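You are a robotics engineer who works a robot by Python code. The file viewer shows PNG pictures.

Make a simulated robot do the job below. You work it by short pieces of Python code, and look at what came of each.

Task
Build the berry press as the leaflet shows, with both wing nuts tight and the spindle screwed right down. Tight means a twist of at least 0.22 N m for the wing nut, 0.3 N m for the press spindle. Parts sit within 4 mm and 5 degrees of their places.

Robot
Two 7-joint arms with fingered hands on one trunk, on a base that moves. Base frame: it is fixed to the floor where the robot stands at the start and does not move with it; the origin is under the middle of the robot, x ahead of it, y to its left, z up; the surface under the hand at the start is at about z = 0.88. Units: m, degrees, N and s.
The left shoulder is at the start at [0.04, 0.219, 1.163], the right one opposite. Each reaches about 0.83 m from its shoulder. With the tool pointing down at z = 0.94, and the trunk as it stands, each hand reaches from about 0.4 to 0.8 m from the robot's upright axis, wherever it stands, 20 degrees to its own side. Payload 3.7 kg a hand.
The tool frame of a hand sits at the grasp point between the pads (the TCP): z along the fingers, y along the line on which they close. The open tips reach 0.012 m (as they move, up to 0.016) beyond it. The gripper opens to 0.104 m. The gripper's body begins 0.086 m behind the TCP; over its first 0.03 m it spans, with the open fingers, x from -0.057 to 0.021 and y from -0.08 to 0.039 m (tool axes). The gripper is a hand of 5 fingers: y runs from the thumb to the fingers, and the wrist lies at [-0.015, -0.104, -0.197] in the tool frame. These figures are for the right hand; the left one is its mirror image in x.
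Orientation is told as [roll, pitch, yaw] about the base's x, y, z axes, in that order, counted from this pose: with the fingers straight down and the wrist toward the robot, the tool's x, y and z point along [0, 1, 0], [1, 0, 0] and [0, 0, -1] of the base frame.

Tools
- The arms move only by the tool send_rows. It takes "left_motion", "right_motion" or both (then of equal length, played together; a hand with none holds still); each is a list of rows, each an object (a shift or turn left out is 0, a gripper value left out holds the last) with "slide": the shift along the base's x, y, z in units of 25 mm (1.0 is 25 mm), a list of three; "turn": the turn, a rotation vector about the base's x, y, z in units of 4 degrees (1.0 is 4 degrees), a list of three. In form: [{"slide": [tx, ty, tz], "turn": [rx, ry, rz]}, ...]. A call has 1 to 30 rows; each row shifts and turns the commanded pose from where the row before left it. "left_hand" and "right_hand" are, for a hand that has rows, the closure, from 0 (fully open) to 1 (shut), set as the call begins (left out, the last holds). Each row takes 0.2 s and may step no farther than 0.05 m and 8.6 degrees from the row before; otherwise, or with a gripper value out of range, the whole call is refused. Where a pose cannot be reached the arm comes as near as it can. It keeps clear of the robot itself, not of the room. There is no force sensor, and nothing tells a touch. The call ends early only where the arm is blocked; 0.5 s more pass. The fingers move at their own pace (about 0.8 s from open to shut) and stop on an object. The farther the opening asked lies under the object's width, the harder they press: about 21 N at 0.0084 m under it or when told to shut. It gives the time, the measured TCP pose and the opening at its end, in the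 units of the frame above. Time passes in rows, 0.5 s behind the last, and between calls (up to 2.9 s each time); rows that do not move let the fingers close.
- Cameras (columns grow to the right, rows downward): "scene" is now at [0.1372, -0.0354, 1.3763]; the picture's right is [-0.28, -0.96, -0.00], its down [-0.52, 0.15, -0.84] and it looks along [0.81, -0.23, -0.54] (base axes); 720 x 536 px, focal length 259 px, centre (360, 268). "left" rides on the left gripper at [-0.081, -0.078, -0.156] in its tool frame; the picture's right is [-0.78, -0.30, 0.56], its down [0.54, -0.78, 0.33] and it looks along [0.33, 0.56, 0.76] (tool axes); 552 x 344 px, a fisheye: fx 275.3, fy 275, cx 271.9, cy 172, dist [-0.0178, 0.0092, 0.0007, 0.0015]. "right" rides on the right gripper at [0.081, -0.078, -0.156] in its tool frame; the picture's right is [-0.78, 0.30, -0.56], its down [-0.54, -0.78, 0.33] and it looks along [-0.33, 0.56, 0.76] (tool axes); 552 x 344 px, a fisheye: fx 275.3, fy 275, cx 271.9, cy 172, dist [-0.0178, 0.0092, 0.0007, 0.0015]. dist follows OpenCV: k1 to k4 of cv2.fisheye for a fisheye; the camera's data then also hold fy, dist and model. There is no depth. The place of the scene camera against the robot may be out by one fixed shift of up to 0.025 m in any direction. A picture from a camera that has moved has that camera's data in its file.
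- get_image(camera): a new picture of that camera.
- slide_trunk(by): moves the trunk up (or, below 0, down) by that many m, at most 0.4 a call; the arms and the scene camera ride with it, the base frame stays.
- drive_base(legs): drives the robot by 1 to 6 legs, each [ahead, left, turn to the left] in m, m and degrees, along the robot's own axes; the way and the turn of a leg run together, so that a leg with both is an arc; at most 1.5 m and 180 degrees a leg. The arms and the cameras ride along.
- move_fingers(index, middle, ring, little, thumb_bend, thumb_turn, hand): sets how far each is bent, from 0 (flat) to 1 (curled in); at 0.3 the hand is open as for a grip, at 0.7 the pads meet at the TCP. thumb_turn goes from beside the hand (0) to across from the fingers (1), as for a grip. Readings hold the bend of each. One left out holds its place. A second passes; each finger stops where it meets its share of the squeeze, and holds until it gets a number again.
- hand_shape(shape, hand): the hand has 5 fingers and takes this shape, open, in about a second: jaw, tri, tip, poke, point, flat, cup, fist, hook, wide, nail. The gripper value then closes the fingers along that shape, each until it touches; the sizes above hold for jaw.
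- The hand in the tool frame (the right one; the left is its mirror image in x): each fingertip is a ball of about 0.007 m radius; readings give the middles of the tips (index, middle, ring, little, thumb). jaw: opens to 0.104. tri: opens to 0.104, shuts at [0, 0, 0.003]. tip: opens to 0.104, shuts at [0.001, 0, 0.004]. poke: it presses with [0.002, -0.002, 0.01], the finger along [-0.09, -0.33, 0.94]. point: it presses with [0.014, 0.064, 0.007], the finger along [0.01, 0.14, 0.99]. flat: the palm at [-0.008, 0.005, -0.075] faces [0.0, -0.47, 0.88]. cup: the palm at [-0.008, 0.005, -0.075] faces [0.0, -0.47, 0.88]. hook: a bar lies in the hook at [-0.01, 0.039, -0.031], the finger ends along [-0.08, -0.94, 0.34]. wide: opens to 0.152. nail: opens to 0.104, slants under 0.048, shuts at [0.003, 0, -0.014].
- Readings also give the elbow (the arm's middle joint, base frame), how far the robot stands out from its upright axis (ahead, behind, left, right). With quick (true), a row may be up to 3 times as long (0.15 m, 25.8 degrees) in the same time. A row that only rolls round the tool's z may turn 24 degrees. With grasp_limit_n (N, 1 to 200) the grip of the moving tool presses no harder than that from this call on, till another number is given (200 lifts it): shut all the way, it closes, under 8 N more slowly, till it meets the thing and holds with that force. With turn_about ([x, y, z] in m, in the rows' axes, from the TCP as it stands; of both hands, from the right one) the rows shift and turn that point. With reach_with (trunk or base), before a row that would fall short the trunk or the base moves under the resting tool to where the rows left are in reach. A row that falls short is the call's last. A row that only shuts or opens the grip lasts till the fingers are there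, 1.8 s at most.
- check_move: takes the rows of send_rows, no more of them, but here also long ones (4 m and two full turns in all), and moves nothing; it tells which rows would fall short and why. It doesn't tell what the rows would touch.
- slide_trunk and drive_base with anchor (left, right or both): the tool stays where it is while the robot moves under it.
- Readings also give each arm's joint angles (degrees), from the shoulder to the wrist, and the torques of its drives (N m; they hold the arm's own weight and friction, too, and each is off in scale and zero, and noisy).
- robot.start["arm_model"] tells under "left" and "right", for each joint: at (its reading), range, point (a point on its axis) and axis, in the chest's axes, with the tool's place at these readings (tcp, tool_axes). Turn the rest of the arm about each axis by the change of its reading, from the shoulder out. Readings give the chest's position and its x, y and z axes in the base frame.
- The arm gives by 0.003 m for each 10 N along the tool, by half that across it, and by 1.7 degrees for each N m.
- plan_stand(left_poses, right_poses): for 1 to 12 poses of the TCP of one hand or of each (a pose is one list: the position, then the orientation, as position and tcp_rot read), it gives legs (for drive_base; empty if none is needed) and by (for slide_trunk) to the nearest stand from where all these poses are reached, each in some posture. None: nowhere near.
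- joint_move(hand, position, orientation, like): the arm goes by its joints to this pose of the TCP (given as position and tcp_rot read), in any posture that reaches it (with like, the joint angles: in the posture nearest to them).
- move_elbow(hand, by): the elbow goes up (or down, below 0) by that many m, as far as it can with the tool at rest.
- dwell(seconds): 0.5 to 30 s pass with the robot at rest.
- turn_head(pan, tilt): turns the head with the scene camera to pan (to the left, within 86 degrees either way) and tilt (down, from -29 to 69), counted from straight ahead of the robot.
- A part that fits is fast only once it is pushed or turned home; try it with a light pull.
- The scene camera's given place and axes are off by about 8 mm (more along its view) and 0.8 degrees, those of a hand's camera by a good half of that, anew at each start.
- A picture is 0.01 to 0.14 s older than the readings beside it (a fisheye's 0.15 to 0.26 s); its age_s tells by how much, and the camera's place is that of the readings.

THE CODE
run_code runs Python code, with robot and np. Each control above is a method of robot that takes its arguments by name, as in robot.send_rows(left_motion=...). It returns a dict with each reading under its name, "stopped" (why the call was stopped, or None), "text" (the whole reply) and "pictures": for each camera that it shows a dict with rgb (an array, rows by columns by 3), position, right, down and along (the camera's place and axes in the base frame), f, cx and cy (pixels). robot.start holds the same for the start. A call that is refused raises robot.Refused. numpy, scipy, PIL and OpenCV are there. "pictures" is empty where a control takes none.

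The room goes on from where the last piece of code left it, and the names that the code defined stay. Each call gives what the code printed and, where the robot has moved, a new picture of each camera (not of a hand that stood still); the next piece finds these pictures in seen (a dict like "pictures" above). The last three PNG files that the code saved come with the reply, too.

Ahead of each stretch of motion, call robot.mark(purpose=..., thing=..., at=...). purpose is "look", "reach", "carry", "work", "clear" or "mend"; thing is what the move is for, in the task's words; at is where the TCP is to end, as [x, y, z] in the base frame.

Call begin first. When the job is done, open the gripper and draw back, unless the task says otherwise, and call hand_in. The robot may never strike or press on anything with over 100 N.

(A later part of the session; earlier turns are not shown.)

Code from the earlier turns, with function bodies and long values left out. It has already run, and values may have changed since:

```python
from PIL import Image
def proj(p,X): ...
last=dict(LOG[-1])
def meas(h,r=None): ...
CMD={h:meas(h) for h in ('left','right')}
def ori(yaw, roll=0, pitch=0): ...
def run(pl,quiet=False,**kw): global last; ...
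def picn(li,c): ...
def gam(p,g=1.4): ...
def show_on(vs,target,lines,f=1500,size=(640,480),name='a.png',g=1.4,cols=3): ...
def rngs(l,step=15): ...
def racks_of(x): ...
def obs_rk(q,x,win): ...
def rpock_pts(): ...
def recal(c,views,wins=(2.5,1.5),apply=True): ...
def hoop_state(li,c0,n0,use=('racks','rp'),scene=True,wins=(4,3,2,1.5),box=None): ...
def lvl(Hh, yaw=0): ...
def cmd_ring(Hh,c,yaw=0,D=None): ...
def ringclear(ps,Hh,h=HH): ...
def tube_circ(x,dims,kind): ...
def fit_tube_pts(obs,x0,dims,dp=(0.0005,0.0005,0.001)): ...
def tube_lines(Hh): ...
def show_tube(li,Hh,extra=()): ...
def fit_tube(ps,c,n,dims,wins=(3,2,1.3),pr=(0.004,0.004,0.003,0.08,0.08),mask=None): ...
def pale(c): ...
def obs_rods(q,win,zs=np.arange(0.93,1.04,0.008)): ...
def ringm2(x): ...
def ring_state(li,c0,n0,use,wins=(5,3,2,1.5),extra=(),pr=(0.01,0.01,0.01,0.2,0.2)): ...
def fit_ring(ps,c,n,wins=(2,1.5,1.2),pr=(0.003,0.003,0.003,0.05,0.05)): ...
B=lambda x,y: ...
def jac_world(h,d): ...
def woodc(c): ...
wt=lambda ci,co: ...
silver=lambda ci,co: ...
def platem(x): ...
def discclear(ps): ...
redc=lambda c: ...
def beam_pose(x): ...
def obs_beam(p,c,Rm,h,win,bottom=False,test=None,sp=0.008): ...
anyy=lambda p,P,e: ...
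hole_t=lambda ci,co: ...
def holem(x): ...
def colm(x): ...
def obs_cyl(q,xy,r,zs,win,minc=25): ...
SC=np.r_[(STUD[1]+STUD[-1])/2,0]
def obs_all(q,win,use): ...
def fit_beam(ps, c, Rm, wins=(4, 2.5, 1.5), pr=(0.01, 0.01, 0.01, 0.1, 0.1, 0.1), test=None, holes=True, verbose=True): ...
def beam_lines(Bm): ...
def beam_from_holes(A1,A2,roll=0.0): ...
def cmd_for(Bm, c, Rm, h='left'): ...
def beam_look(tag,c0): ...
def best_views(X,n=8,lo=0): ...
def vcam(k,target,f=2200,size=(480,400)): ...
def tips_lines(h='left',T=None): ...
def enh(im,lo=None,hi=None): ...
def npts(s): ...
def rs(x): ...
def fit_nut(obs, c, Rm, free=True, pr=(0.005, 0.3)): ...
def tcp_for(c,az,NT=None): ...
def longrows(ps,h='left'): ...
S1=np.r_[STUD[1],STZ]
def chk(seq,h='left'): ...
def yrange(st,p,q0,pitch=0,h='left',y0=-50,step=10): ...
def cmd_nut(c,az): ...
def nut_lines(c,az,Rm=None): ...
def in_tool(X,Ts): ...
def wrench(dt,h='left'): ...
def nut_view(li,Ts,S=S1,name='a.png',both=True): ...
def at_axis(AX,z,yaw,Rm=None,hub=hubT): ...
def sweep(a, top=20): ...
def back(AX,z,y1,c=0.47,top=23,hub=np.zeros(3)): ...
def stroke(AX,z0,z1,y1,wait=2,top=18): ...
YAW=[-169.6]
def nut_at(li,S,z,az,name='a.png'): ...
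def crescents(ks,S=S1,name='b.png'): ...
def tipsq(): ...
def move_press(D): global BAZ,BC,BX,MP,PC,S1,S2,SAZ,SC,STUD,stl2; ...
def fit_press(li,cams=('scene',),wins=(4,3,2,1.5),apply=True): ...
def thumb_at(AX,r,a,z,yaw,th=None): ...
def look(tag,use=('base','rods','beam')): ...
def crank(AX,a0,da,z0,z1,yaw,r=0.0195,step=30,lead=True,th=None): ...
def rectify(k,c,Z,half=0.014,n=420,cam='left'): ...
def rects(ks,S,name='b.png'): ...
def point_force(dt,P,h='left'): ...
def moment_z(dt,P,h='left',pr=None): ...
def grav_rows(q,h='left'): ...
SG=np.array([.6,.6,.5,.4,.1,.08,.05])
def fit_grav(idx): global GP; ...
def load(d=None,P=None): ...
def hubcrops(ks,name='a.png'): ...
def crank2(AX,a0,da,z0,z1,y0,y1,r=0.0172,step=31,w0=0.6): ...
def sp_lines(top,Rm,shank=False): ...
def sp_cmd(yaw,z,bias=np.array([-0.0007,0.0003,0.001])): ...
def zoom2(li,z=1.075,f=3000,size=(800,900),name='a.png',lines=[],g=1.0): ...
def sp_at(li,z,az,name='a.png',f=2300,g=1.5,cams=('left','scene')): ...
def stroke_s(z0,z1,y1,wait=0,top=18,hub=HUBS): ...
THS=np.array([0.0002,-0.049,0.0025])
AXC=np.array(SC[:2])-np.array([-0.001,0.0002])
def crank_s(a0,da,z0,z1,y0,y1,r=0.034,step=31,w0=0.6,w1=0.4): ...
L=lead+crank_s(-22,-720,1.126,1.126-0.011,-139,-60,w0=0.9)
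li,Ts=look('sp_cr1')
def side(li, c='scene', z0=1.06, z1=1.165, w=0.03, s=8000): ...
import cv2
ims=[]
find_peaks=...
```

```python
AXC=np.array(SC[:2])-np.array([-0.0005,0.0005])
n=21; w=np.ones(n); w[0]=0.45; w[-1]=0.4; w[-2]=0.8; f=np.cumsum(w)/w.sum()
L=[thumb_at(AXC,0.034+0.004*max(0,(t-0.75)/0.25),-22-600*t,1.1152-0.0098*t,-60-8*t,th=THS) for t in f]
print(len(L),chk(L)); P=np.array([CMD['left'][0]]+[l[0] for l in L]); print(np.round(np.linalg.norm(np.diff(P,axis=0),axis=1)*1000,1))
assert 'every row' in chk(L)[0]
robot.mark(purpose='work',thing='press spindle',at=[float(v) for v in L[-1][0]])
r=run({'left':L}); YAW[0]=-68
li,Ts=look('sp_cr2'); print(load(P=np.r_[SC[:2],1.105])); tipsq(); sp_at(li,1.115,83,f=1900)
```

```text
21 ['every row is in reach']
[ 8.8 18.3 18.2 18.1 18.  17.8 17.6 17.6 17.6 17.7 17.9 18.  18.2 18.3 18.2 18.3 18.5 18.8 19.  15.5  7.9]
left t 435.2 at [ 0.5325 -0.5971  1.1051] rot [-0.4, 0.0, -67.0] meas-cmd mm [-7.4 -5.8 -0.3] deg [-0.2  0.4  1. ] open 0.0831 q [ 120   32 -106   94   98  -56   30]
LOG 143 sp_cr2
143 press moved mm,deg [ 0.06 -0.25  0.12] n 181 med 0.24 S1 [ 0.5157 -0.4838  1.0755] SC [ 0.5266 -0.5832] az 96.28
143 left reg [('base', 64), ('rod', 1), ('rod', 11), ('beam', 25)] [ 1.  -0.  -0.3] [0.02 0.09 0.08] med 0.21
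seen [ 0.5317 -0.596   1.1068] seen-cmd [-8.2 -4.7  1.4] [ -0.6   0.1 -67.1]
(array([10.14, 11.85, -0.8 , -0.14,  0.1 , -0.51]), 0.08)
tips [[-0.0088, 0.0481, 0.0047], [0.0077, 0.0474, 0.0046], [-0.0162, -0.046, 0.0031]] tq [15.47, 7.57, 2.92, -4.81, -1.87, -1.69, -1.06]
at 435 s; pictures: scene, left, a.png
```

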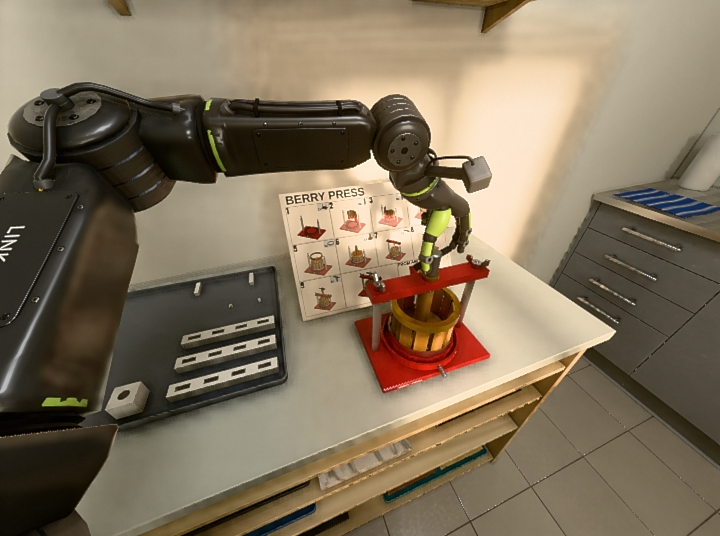

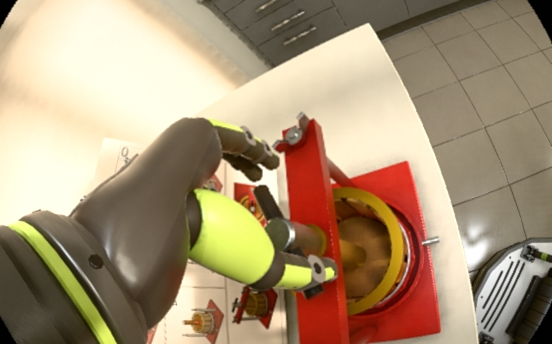

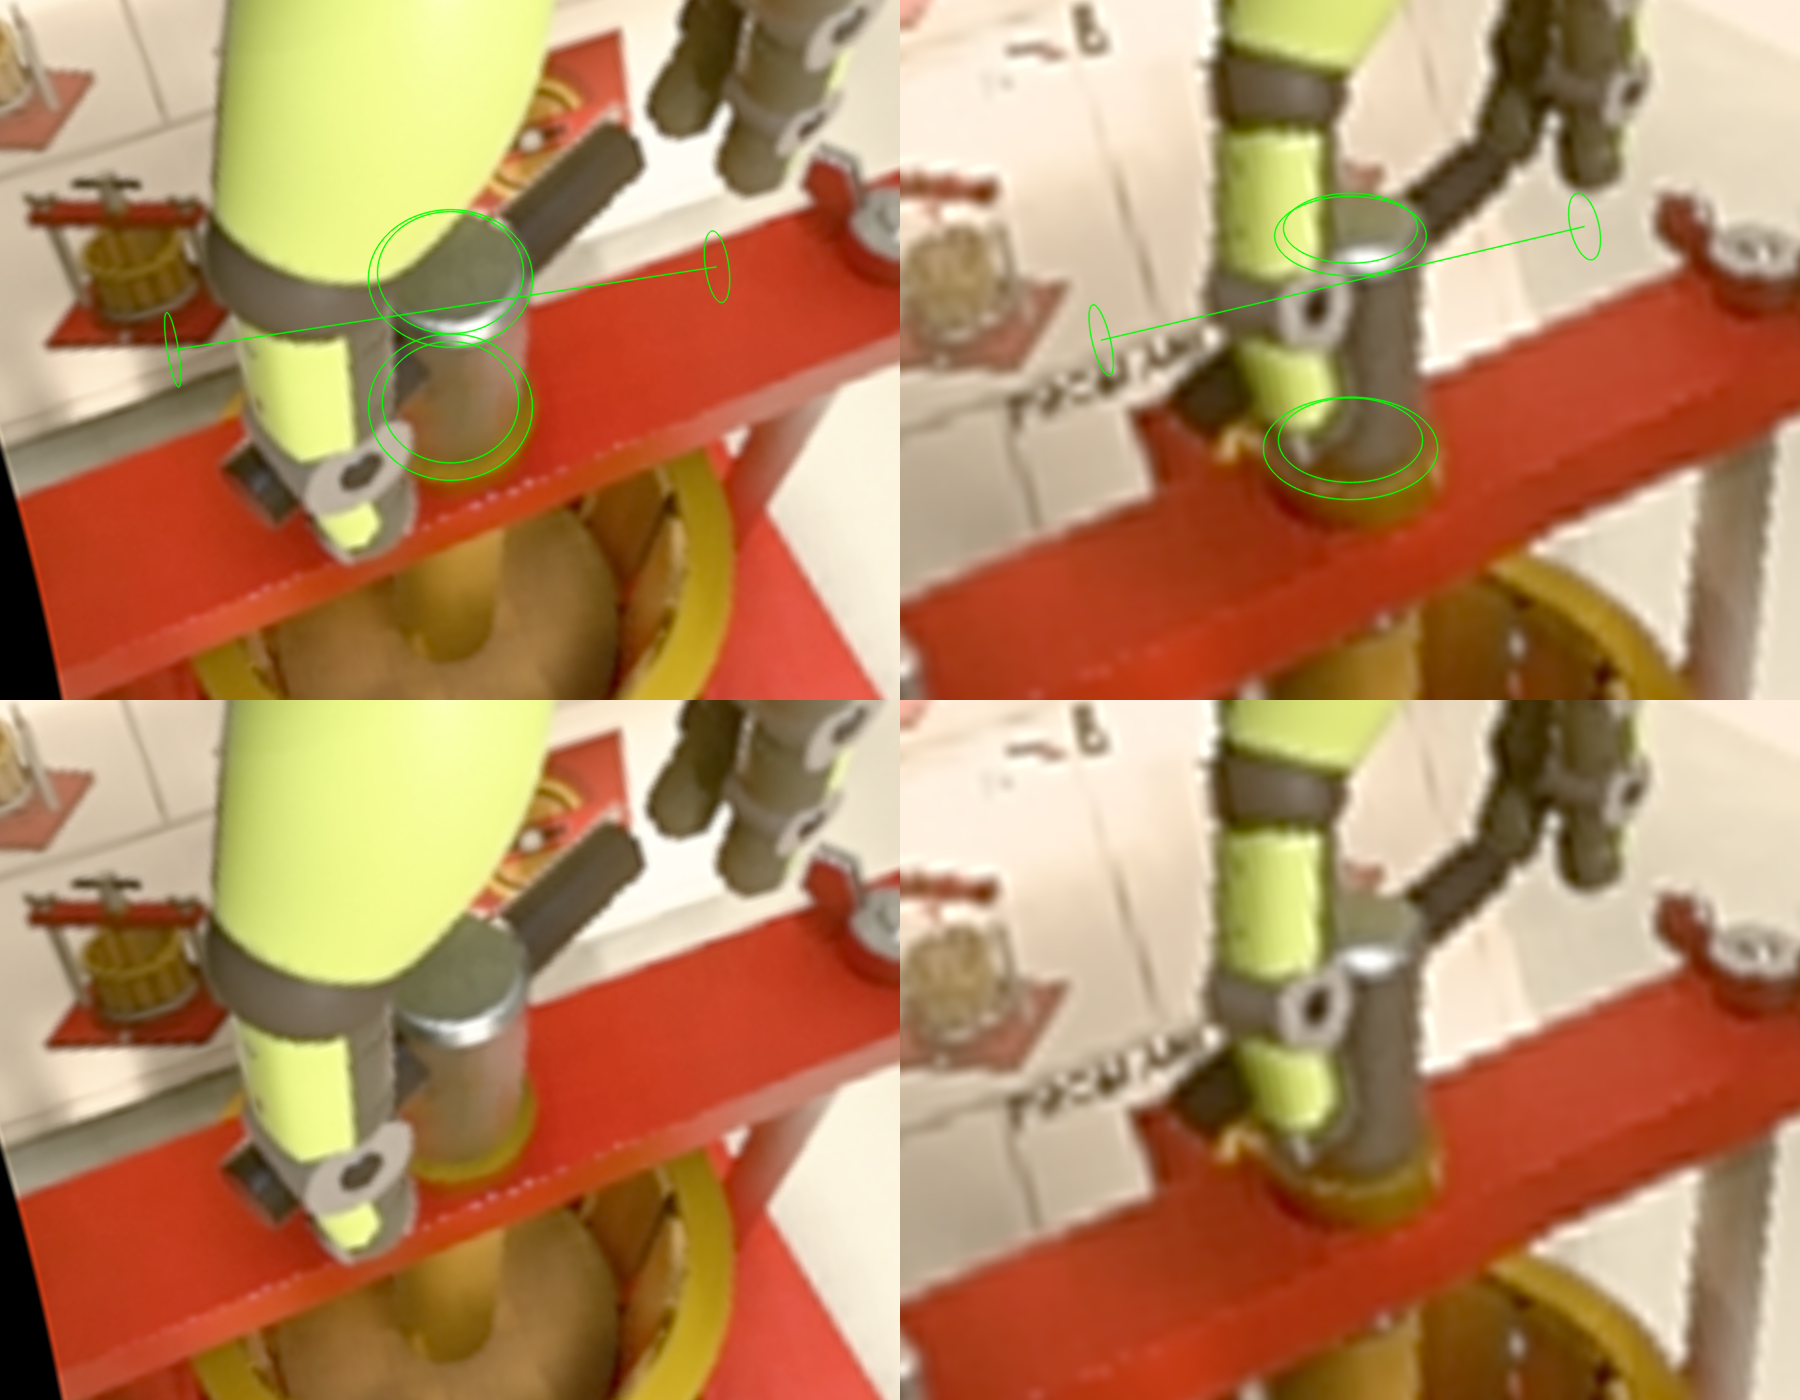

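```python
print(Ts[0],SG)
def point_force(P,d=None):
    d=d or last; dt=np.array(d['left_joint torques'])-grav_rows(d['left_joint angles'])@GP
    J=jac_world('left',d); r=P-np.array(d['left_position']); Jp=J[:3]+np.cross(J[3:].T,r).T
    A=Jp.T/SG[:,None]; F=np.linalg.lstsq(A,dt/SG,rcond=None)[0]; C=np.linalg.inv(A.T@A)
    return F,C,dt,dt-Jp.T@F
th=np.array(last['left_fingertips'][4]); pm,Rm_=meas('left')
F,C,dt,res=point_force(pm+Rm_@th); rel_=(Ts[0]+Ts[1]@th)[:2]-SC[:2]; g=np.array([-rel_[1],rel_[0],0])
print('F',F.round(2),'dt',dt.round(2),'res',res.round(2),'rel',rel_.round(4),'tau',round(g@F,3),'+-',round(np.sqrt(g@C@g),3))
print('Mz about TCP',np.cross(Rm_@th,F).round(2))
A,Z=side(li); g_=A.astype(float).mean(2)[:,250:280].mean(1); pk,_=find_peaks(g_,prominence=20); print(np.round(Z[pk],4))
sp_at(li,1.1158,116,f=1900)
```

```text
[ 0.5317 -0.596   1.1068] [0.6  0.6  0.5  0.4  0.1  0.08 0.05]
F [ 9.34 11.13 -0.53] dt [-0.09  7.96 -4.61 -1.84 -1.74 -2.33 -1.07] res [ 0.07  2.7  -1.01  0.2   0.05  0.05  0.06] rel [-0.0277  0.0229] tau -0.522 +- 0.016
Mz about TCP [ 0.01 -0.05 -0.7 ]
[1.1439 1.1085]
at 435 s; pictures: a.png
```

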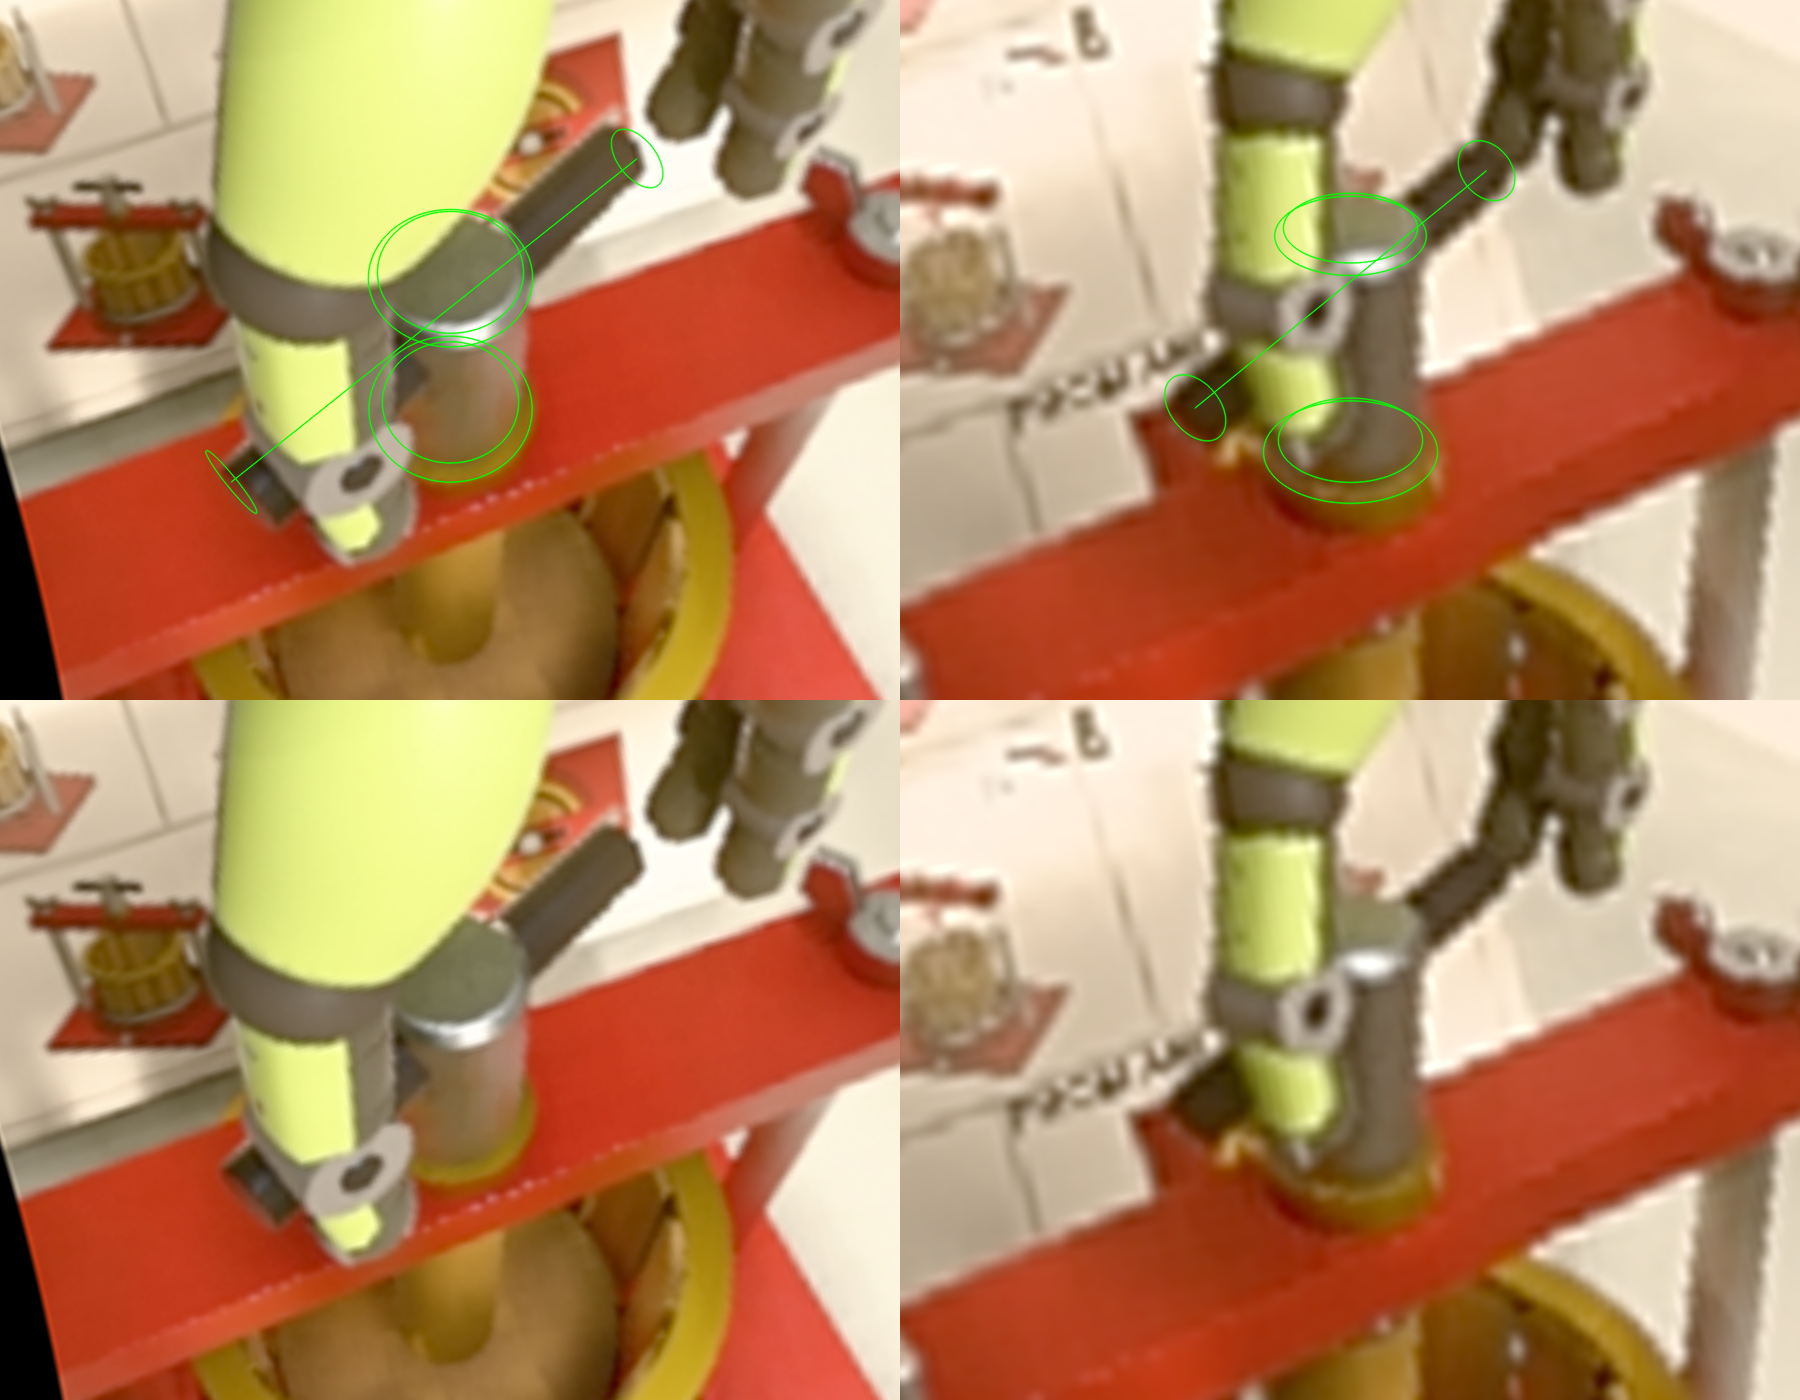

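```python
f=np.array([0.14,0.35,0.56,0.77,0.93,1.0])
L=[thumb_at(AXC,0.038,98+(139-98)*min(1,t*1.15),1.1056,-68+40*t,th=THS) for t in f]
for p,R in L:
    F_=[p+R@np.array([x,0.0478,0.003]) for x in (-0.0088,0.0077)]
    print([ (round(np.linalg.norm(q[:2]-AXC),4),round(np.degrees(np.arctan2(*(q[:2]-AXC)[::-1])))) for q in F_])
HC=np.array([-0.0072,-0.0005,0])
L2=[at_axis(AXC,1.1056,y,hub=HC) for y in (-28,-30,-36,-43,-49,-52)]
print(chk(L+L2)); print(np.round((L2[0][0]-L[-1][0])*1000,1))
robot.mark(purpose='work',thing='press spindle',at=[float(v) for v in L2[-1][0]])
r=run({'left':L}); YAW[0]=-28
li,Ts=look('sp_cpl0'); W0=load(P=np.r_[SC[:2],1.105]); print(W0); tipsq(); sp_at(li,1.1157,118,f=1900)
```

```text
[(np.float64(0.0598), -63), (np.float64(0.0619), -47)]
[(np.float64(0.0596), -55), (np.float64(0.0614), -40)]
[(np.float64(0.0594), -48), (np.float64(0.061), -32)]
[(np.float64(0.0593), -40), (np.float64(0.0607), -25)]
[(np.float64(0.0594), -33), (np.float64(0.0611), -17)]
[(np.float64(0.0598), -28), (np.float64(0.0619), -13)]
['every row is in reach']
[-10.7   4.4   0. ]
left t 436.9 at [ 0.5398 -0.5831  1.1065] rot [0.1, 0.0, -27.8] meas-cmd mm [-1.7 -1.4  0.9] deg [ 0.1 -0.   0.2] open 0.0822 q [ 129   24 -115   98   87  -69   79]
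LOG 144 sp_cpl0
144 press moved mm,deg [-0.17 -0.49  0.11] n 181 med 0.24 S1 [ 0.5155 -0.484   1.0755] SC [ 0.5264 -0.5834] az 96.27
144 left reg [('base', 54), ('rod', 10), ('rod', 2), ('rod', 10), ('beam', 32)] [-0.9  1.1  0.8] [-0.02 -0.16  0.19] med 0.19
seen [ 0.5404 -0.5794  1.1072] seen-cmd [-1.1  2.2  1.6] [  0.1  -0.1 -27.9]
(array([ 0.94, -1.56, -2.32,  0.06, -0.12,  0.06]), 0.08)
tips [[-0.0088, 0.0481, 0.0047], [0.0077, 0.0474, 0.0046], [0.0017, -0.0507, 0.0024]] tq [13.83, -0.7, 6.18, -3.46, -0.69, 0.2, 0.04]
at 437 s; pictures: scene, left, a.png
```

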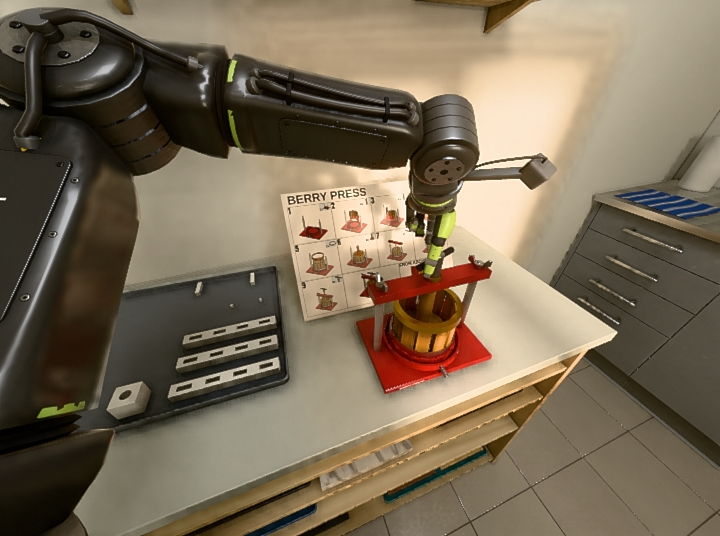

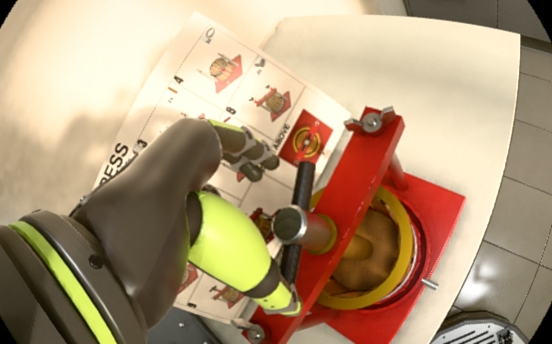

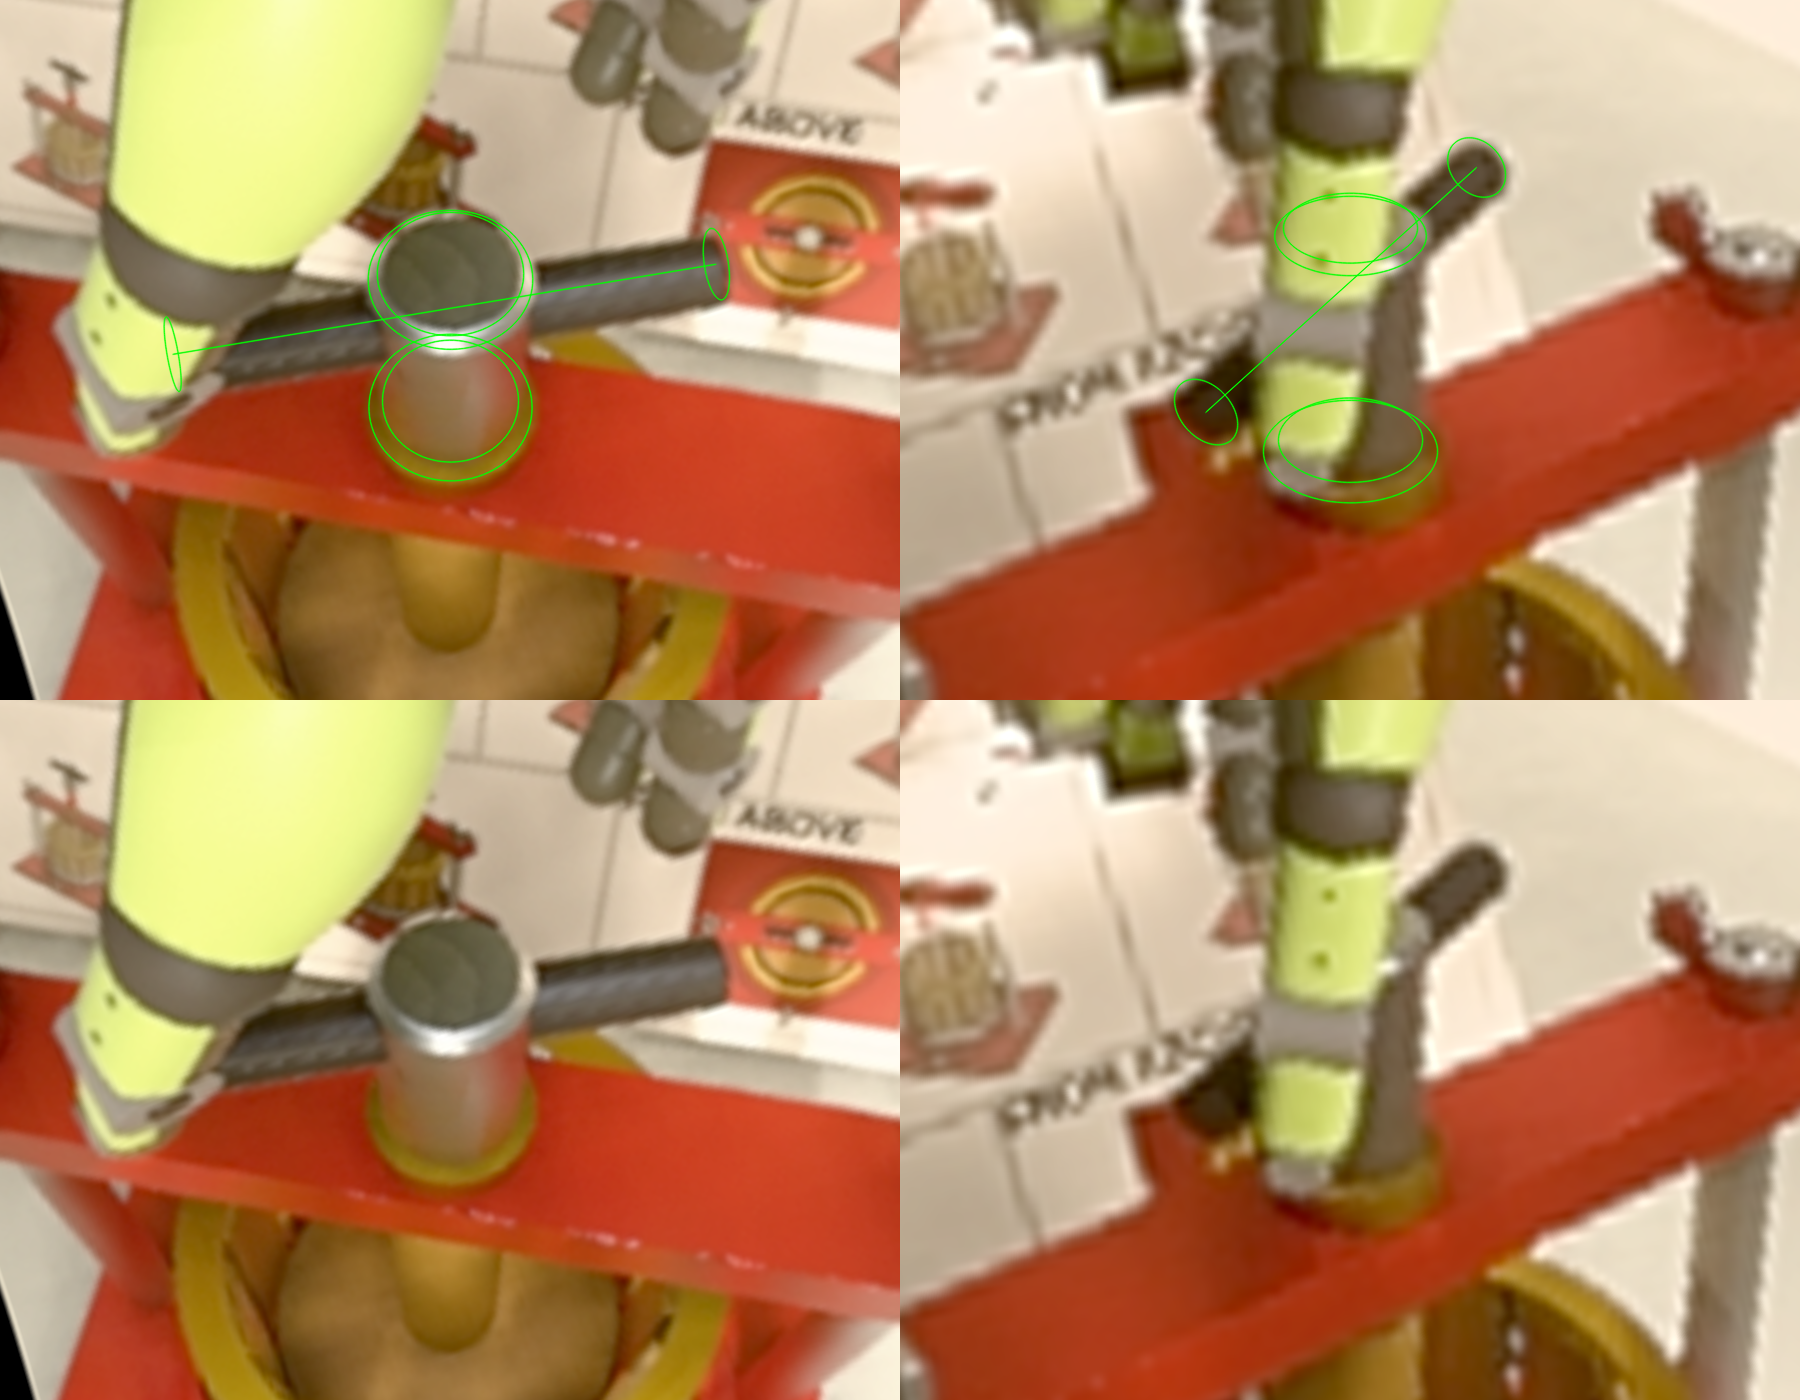

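```python
AXC=np.array(SC[:2])+np.array([0.001,-0.0012])
L2=[at_axis(AXC,1.1052,y,hub=HC) for y in (-29,-33,-40,-47,-52,-54)]
r=run({'left':L2},left_hand=0.42); YAW[0]=-54
li,Ts=look('sp_cpl1'); W1=load(P=np.r_[SC[:2],1.105]); print(W1); tipsq(); sp_at(li,1.1157,113,f=1900)
```

```text
left t 438.6 at [ 0.5346 -0.5798  1.1057] rot [0.1, 0.1, -51.8] meas-cmd mm [0.9 0.5 0.5] deg [ 0.1 -0.   2.2] open 0.06 q [ 126   31 -112  100   91  -59   52]
LOG 145 sp_cpl1
145 press moved mm,deg [-0.08 -0.24  0.14] n 181 med 0.24 S1 [ 0.5155 -0.4837  1.0755] SC [ 0.5265 -0.5832] az 96.3
145 left reg [('base', 80), ('rod', 8), ('rod', 2), ('rod', 12), ('beam', 25)] [-1.4  0.4 -0.2] [-0.02 -0.16  0.06] med 0.2
seen [ 0.5338 -0.5791  1.1061] seen-cmd [0.1 1.2 0.9] [  0.2   0.1 -51.8]
(array([-0.75,  2.2 , -0.78,  0.07, -0.16, -1.01]), 0.08)
tips [[-0.0042, 0.0339, 0.0043], [0.0091, 0.037, 0.004], [-0.0136, -0.0354, 0.0025]] tq [14.83, -2.36, 7.18, -1.44, -0.44, 0.39, -0.96]
at 439 s; pictures: scene, left, a.png
```

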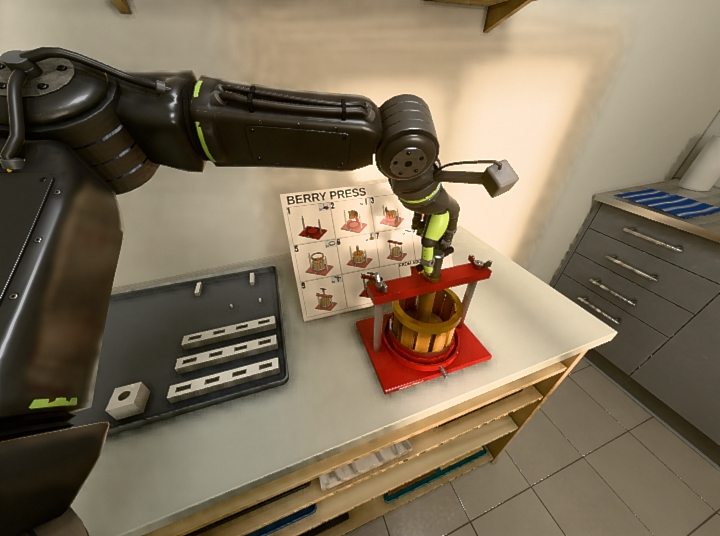

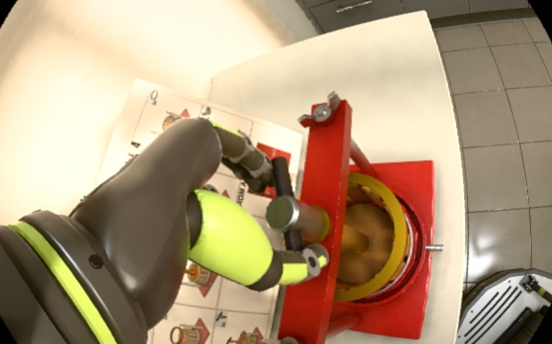

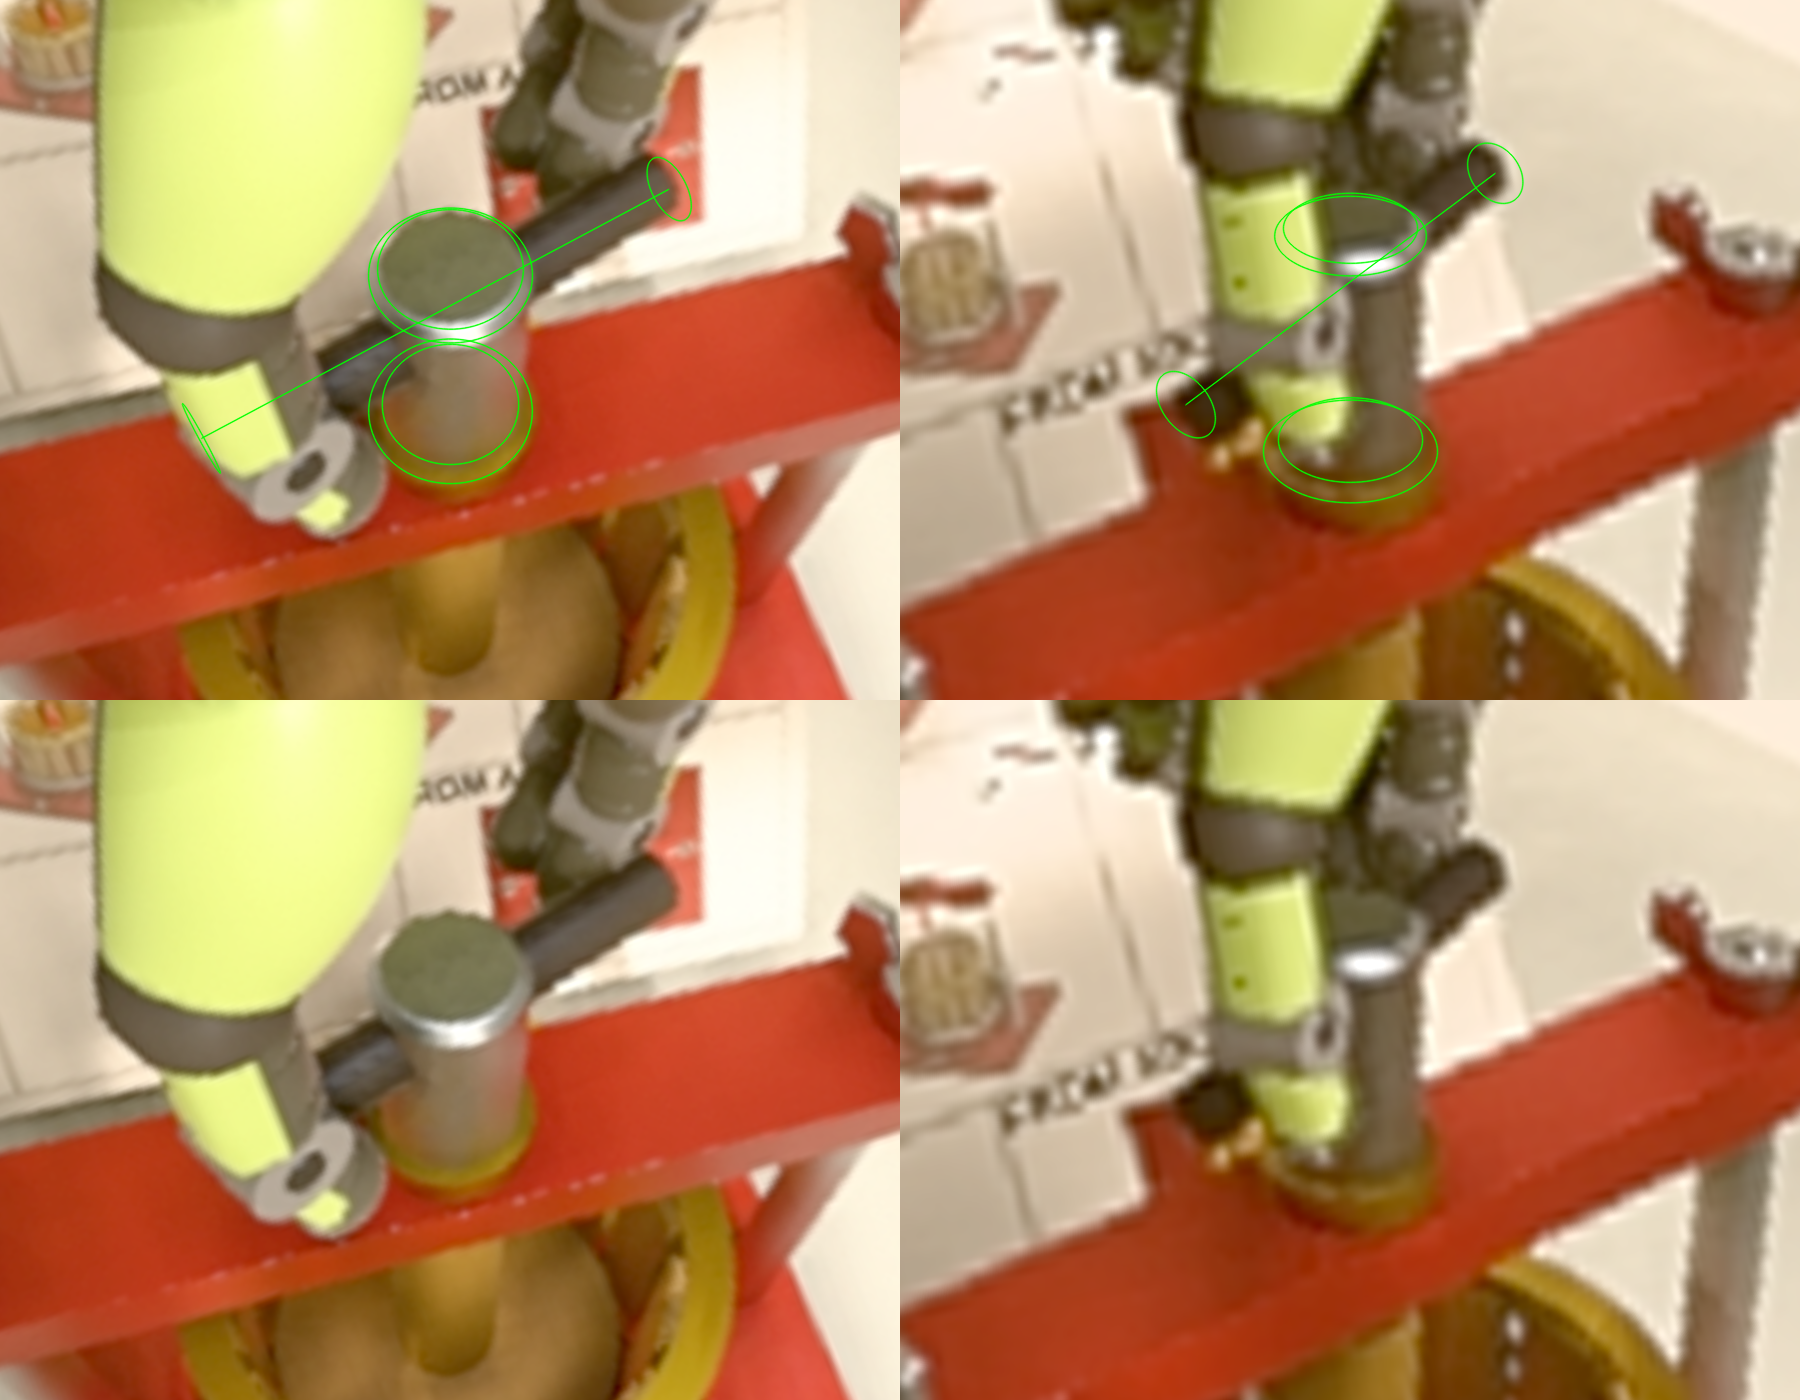

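```python
L=[at_axis(AXC,z,y,hub=HC) for y,z in ((-49,1.1052),(-41,1.1054),(-33,1.107),(-28,1.114),(-26,1.128),(-25,1.145))]
pe=L[-1][0]
L+=[(pe+np.array(d),ori(-25)) for d in ((-0.006,0.003,0.014),(-0.014,0.007,0.021))]
PARK=(np.array([0.40,-0.26,1.15]),ori(-25))
print(chk(L+[PARK]))
robot.mark(purpose='clear',thing='press spindle',at=[float(v) for v in PARK[0]])
r=run({'left':L}); YAW[0]=-25
li,Ts=look('sp_off'); tipsq(); sp_at(li,1.1157,117.5,f=1900)
```

```text
['left hand would fall short: row 9 (row 9: joint 4 at its end (1 is at the shoulder); short by 0.046 m and 0.0 degrees; the last pose is in reach with the trunk moved by -0.05 m; with reach_with the robot looks for a place from which the rows are in reach)']
left t 440.9 at [ 0.5168 -0.5713  1.166 ] rot [0.0, -0.2, -25.2] meas-cmd mm [-0.2 -0.5  0. ] deg [-0.1 -0.2 -0.2] open 0.0595 q [ 136   23 -111   96   94  -76   78]
LOG 146 sp_off
146 press moved mm,deg [-0.07 -0.17  0.15] n 192 med 0.27 S1 [ 0.5155 -0.4837  1.0755] SC [ 0.5265 -0.5831] az 96.32
146 left reg [('base', 78), ('rod', 10), ('rod', 10), ('beam', 36)] [-0.2  0.7 -0.8] [-0.03 -0.04  0.04] med 0.21
seen [ 0.5165 -0.5697  1.1665] seen-cmd [-0.5  1.1  0.5] [  0.2  -0.1 -25.1]
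tips [[-0.0079, 0.0376, 0.0038], [0.0091, 0.037, 0.004], [-0.0003, -0.04, 0.0024]] tq [12.87, -0.68, 5.58, -4.4, -0.46, 0.13, -0.15]
at 441 s; pictures: scene, left, a.png
```

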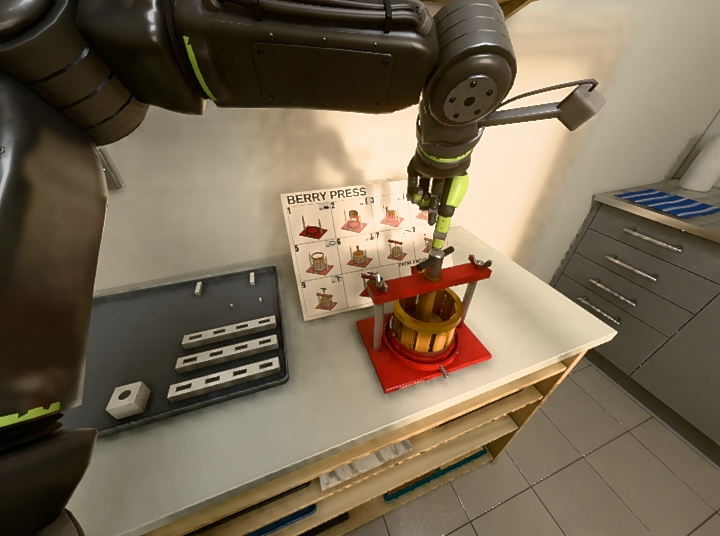

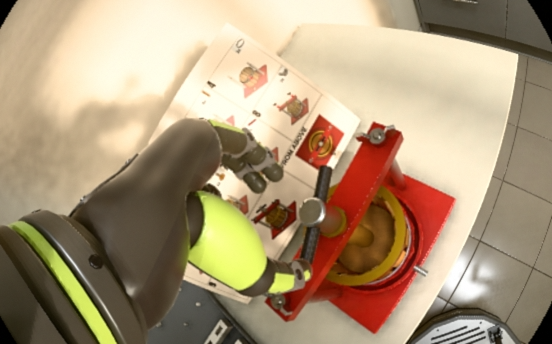

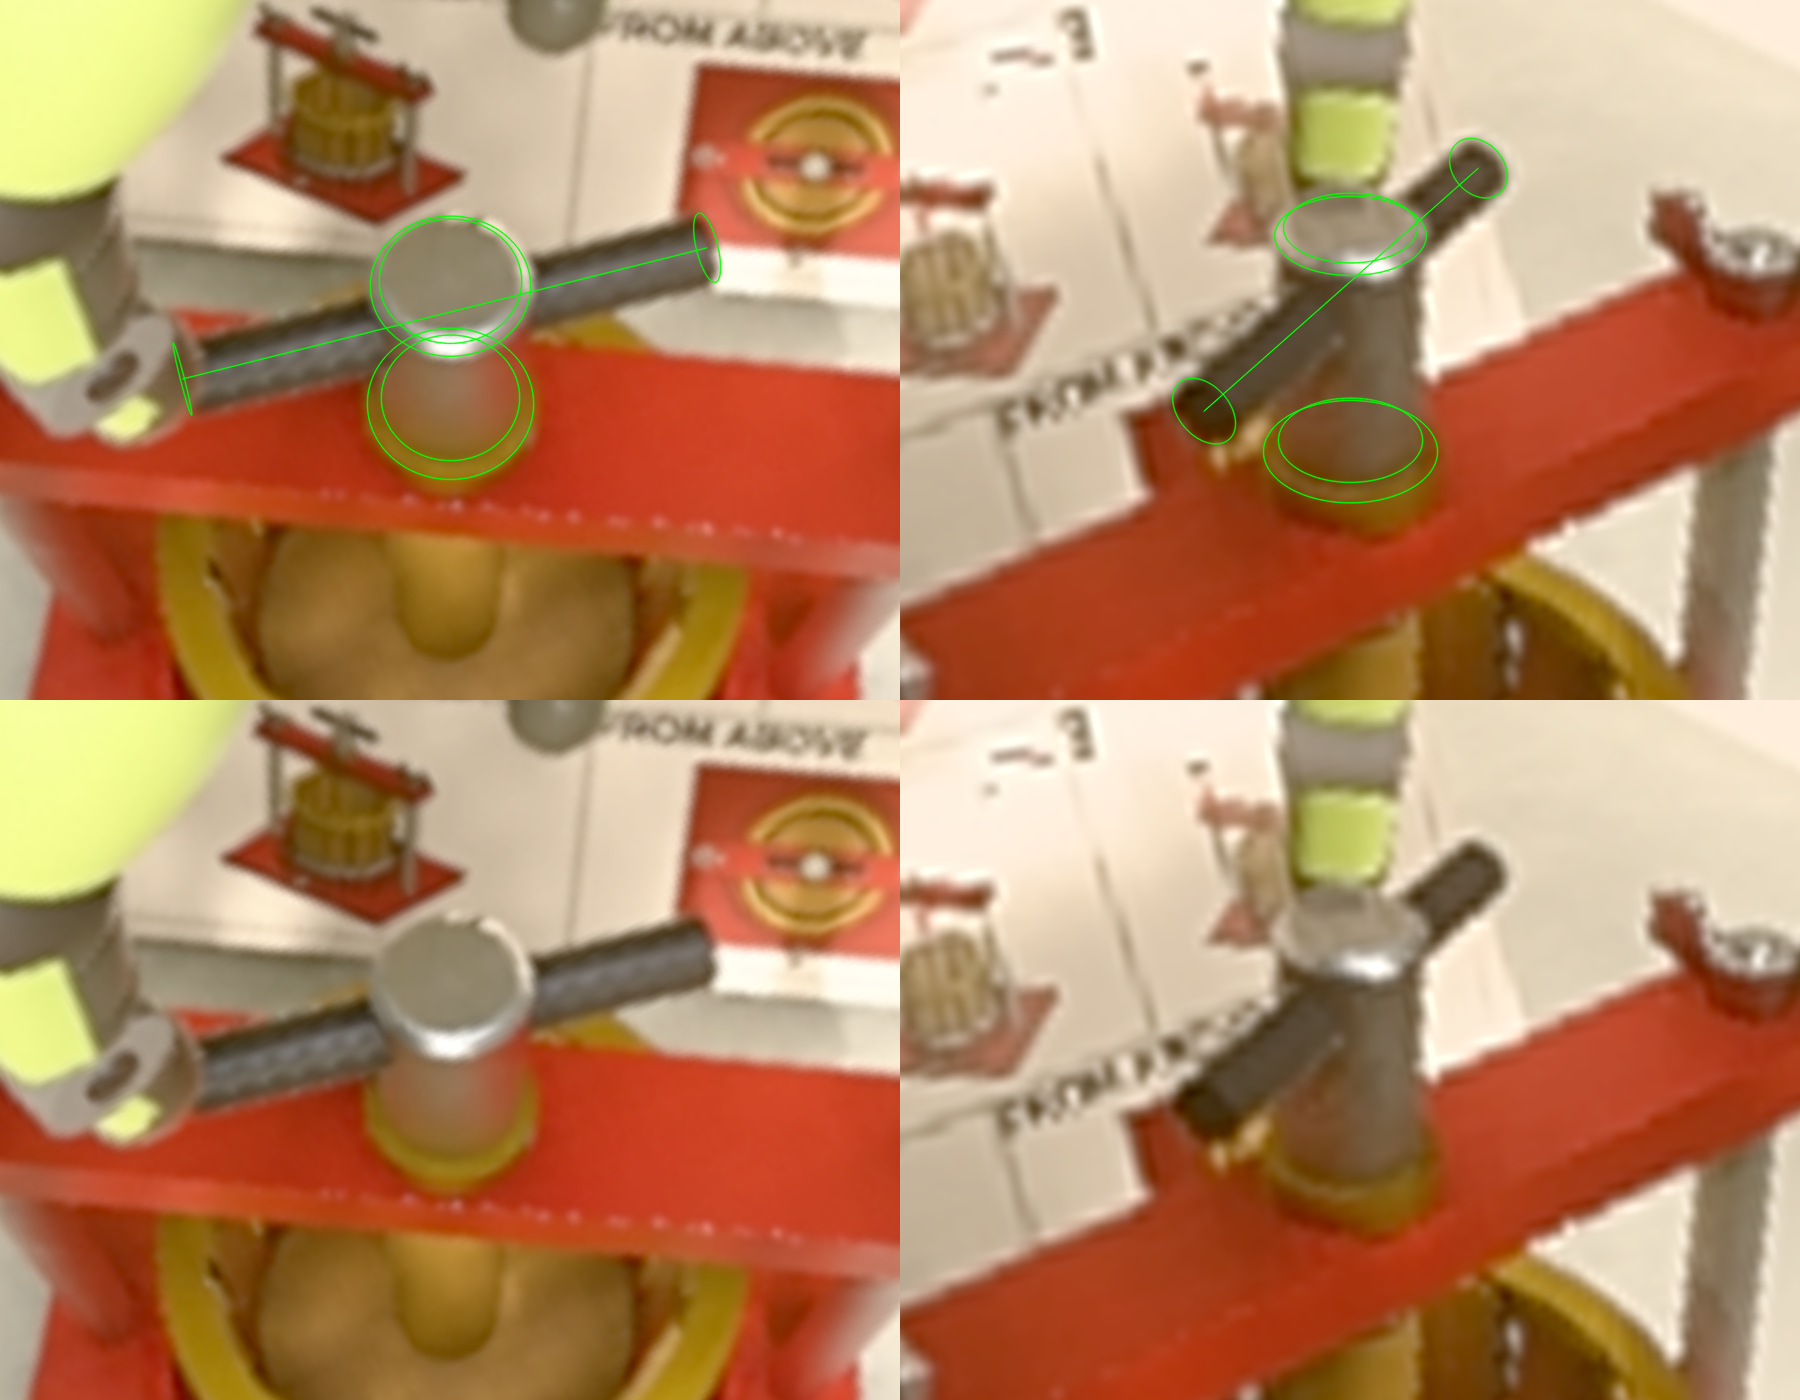

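```python
tg=np.r_[SC[:2],0.99]
show_on([(146,'scene'),(146,'left'),(143,'left'),(141,'left'),(139,'left'),(145,'left')],tg,[],f=640,size=(640,640),name='a.png',cols=3,g=1.4)
nut_at(146,S1,1.0615,4.5,name='b.png'); nut_at(145,S2,1.0615,42,name='c.png')
```

```text
at 441 s; pictures: a.png, b.png, c.png
```

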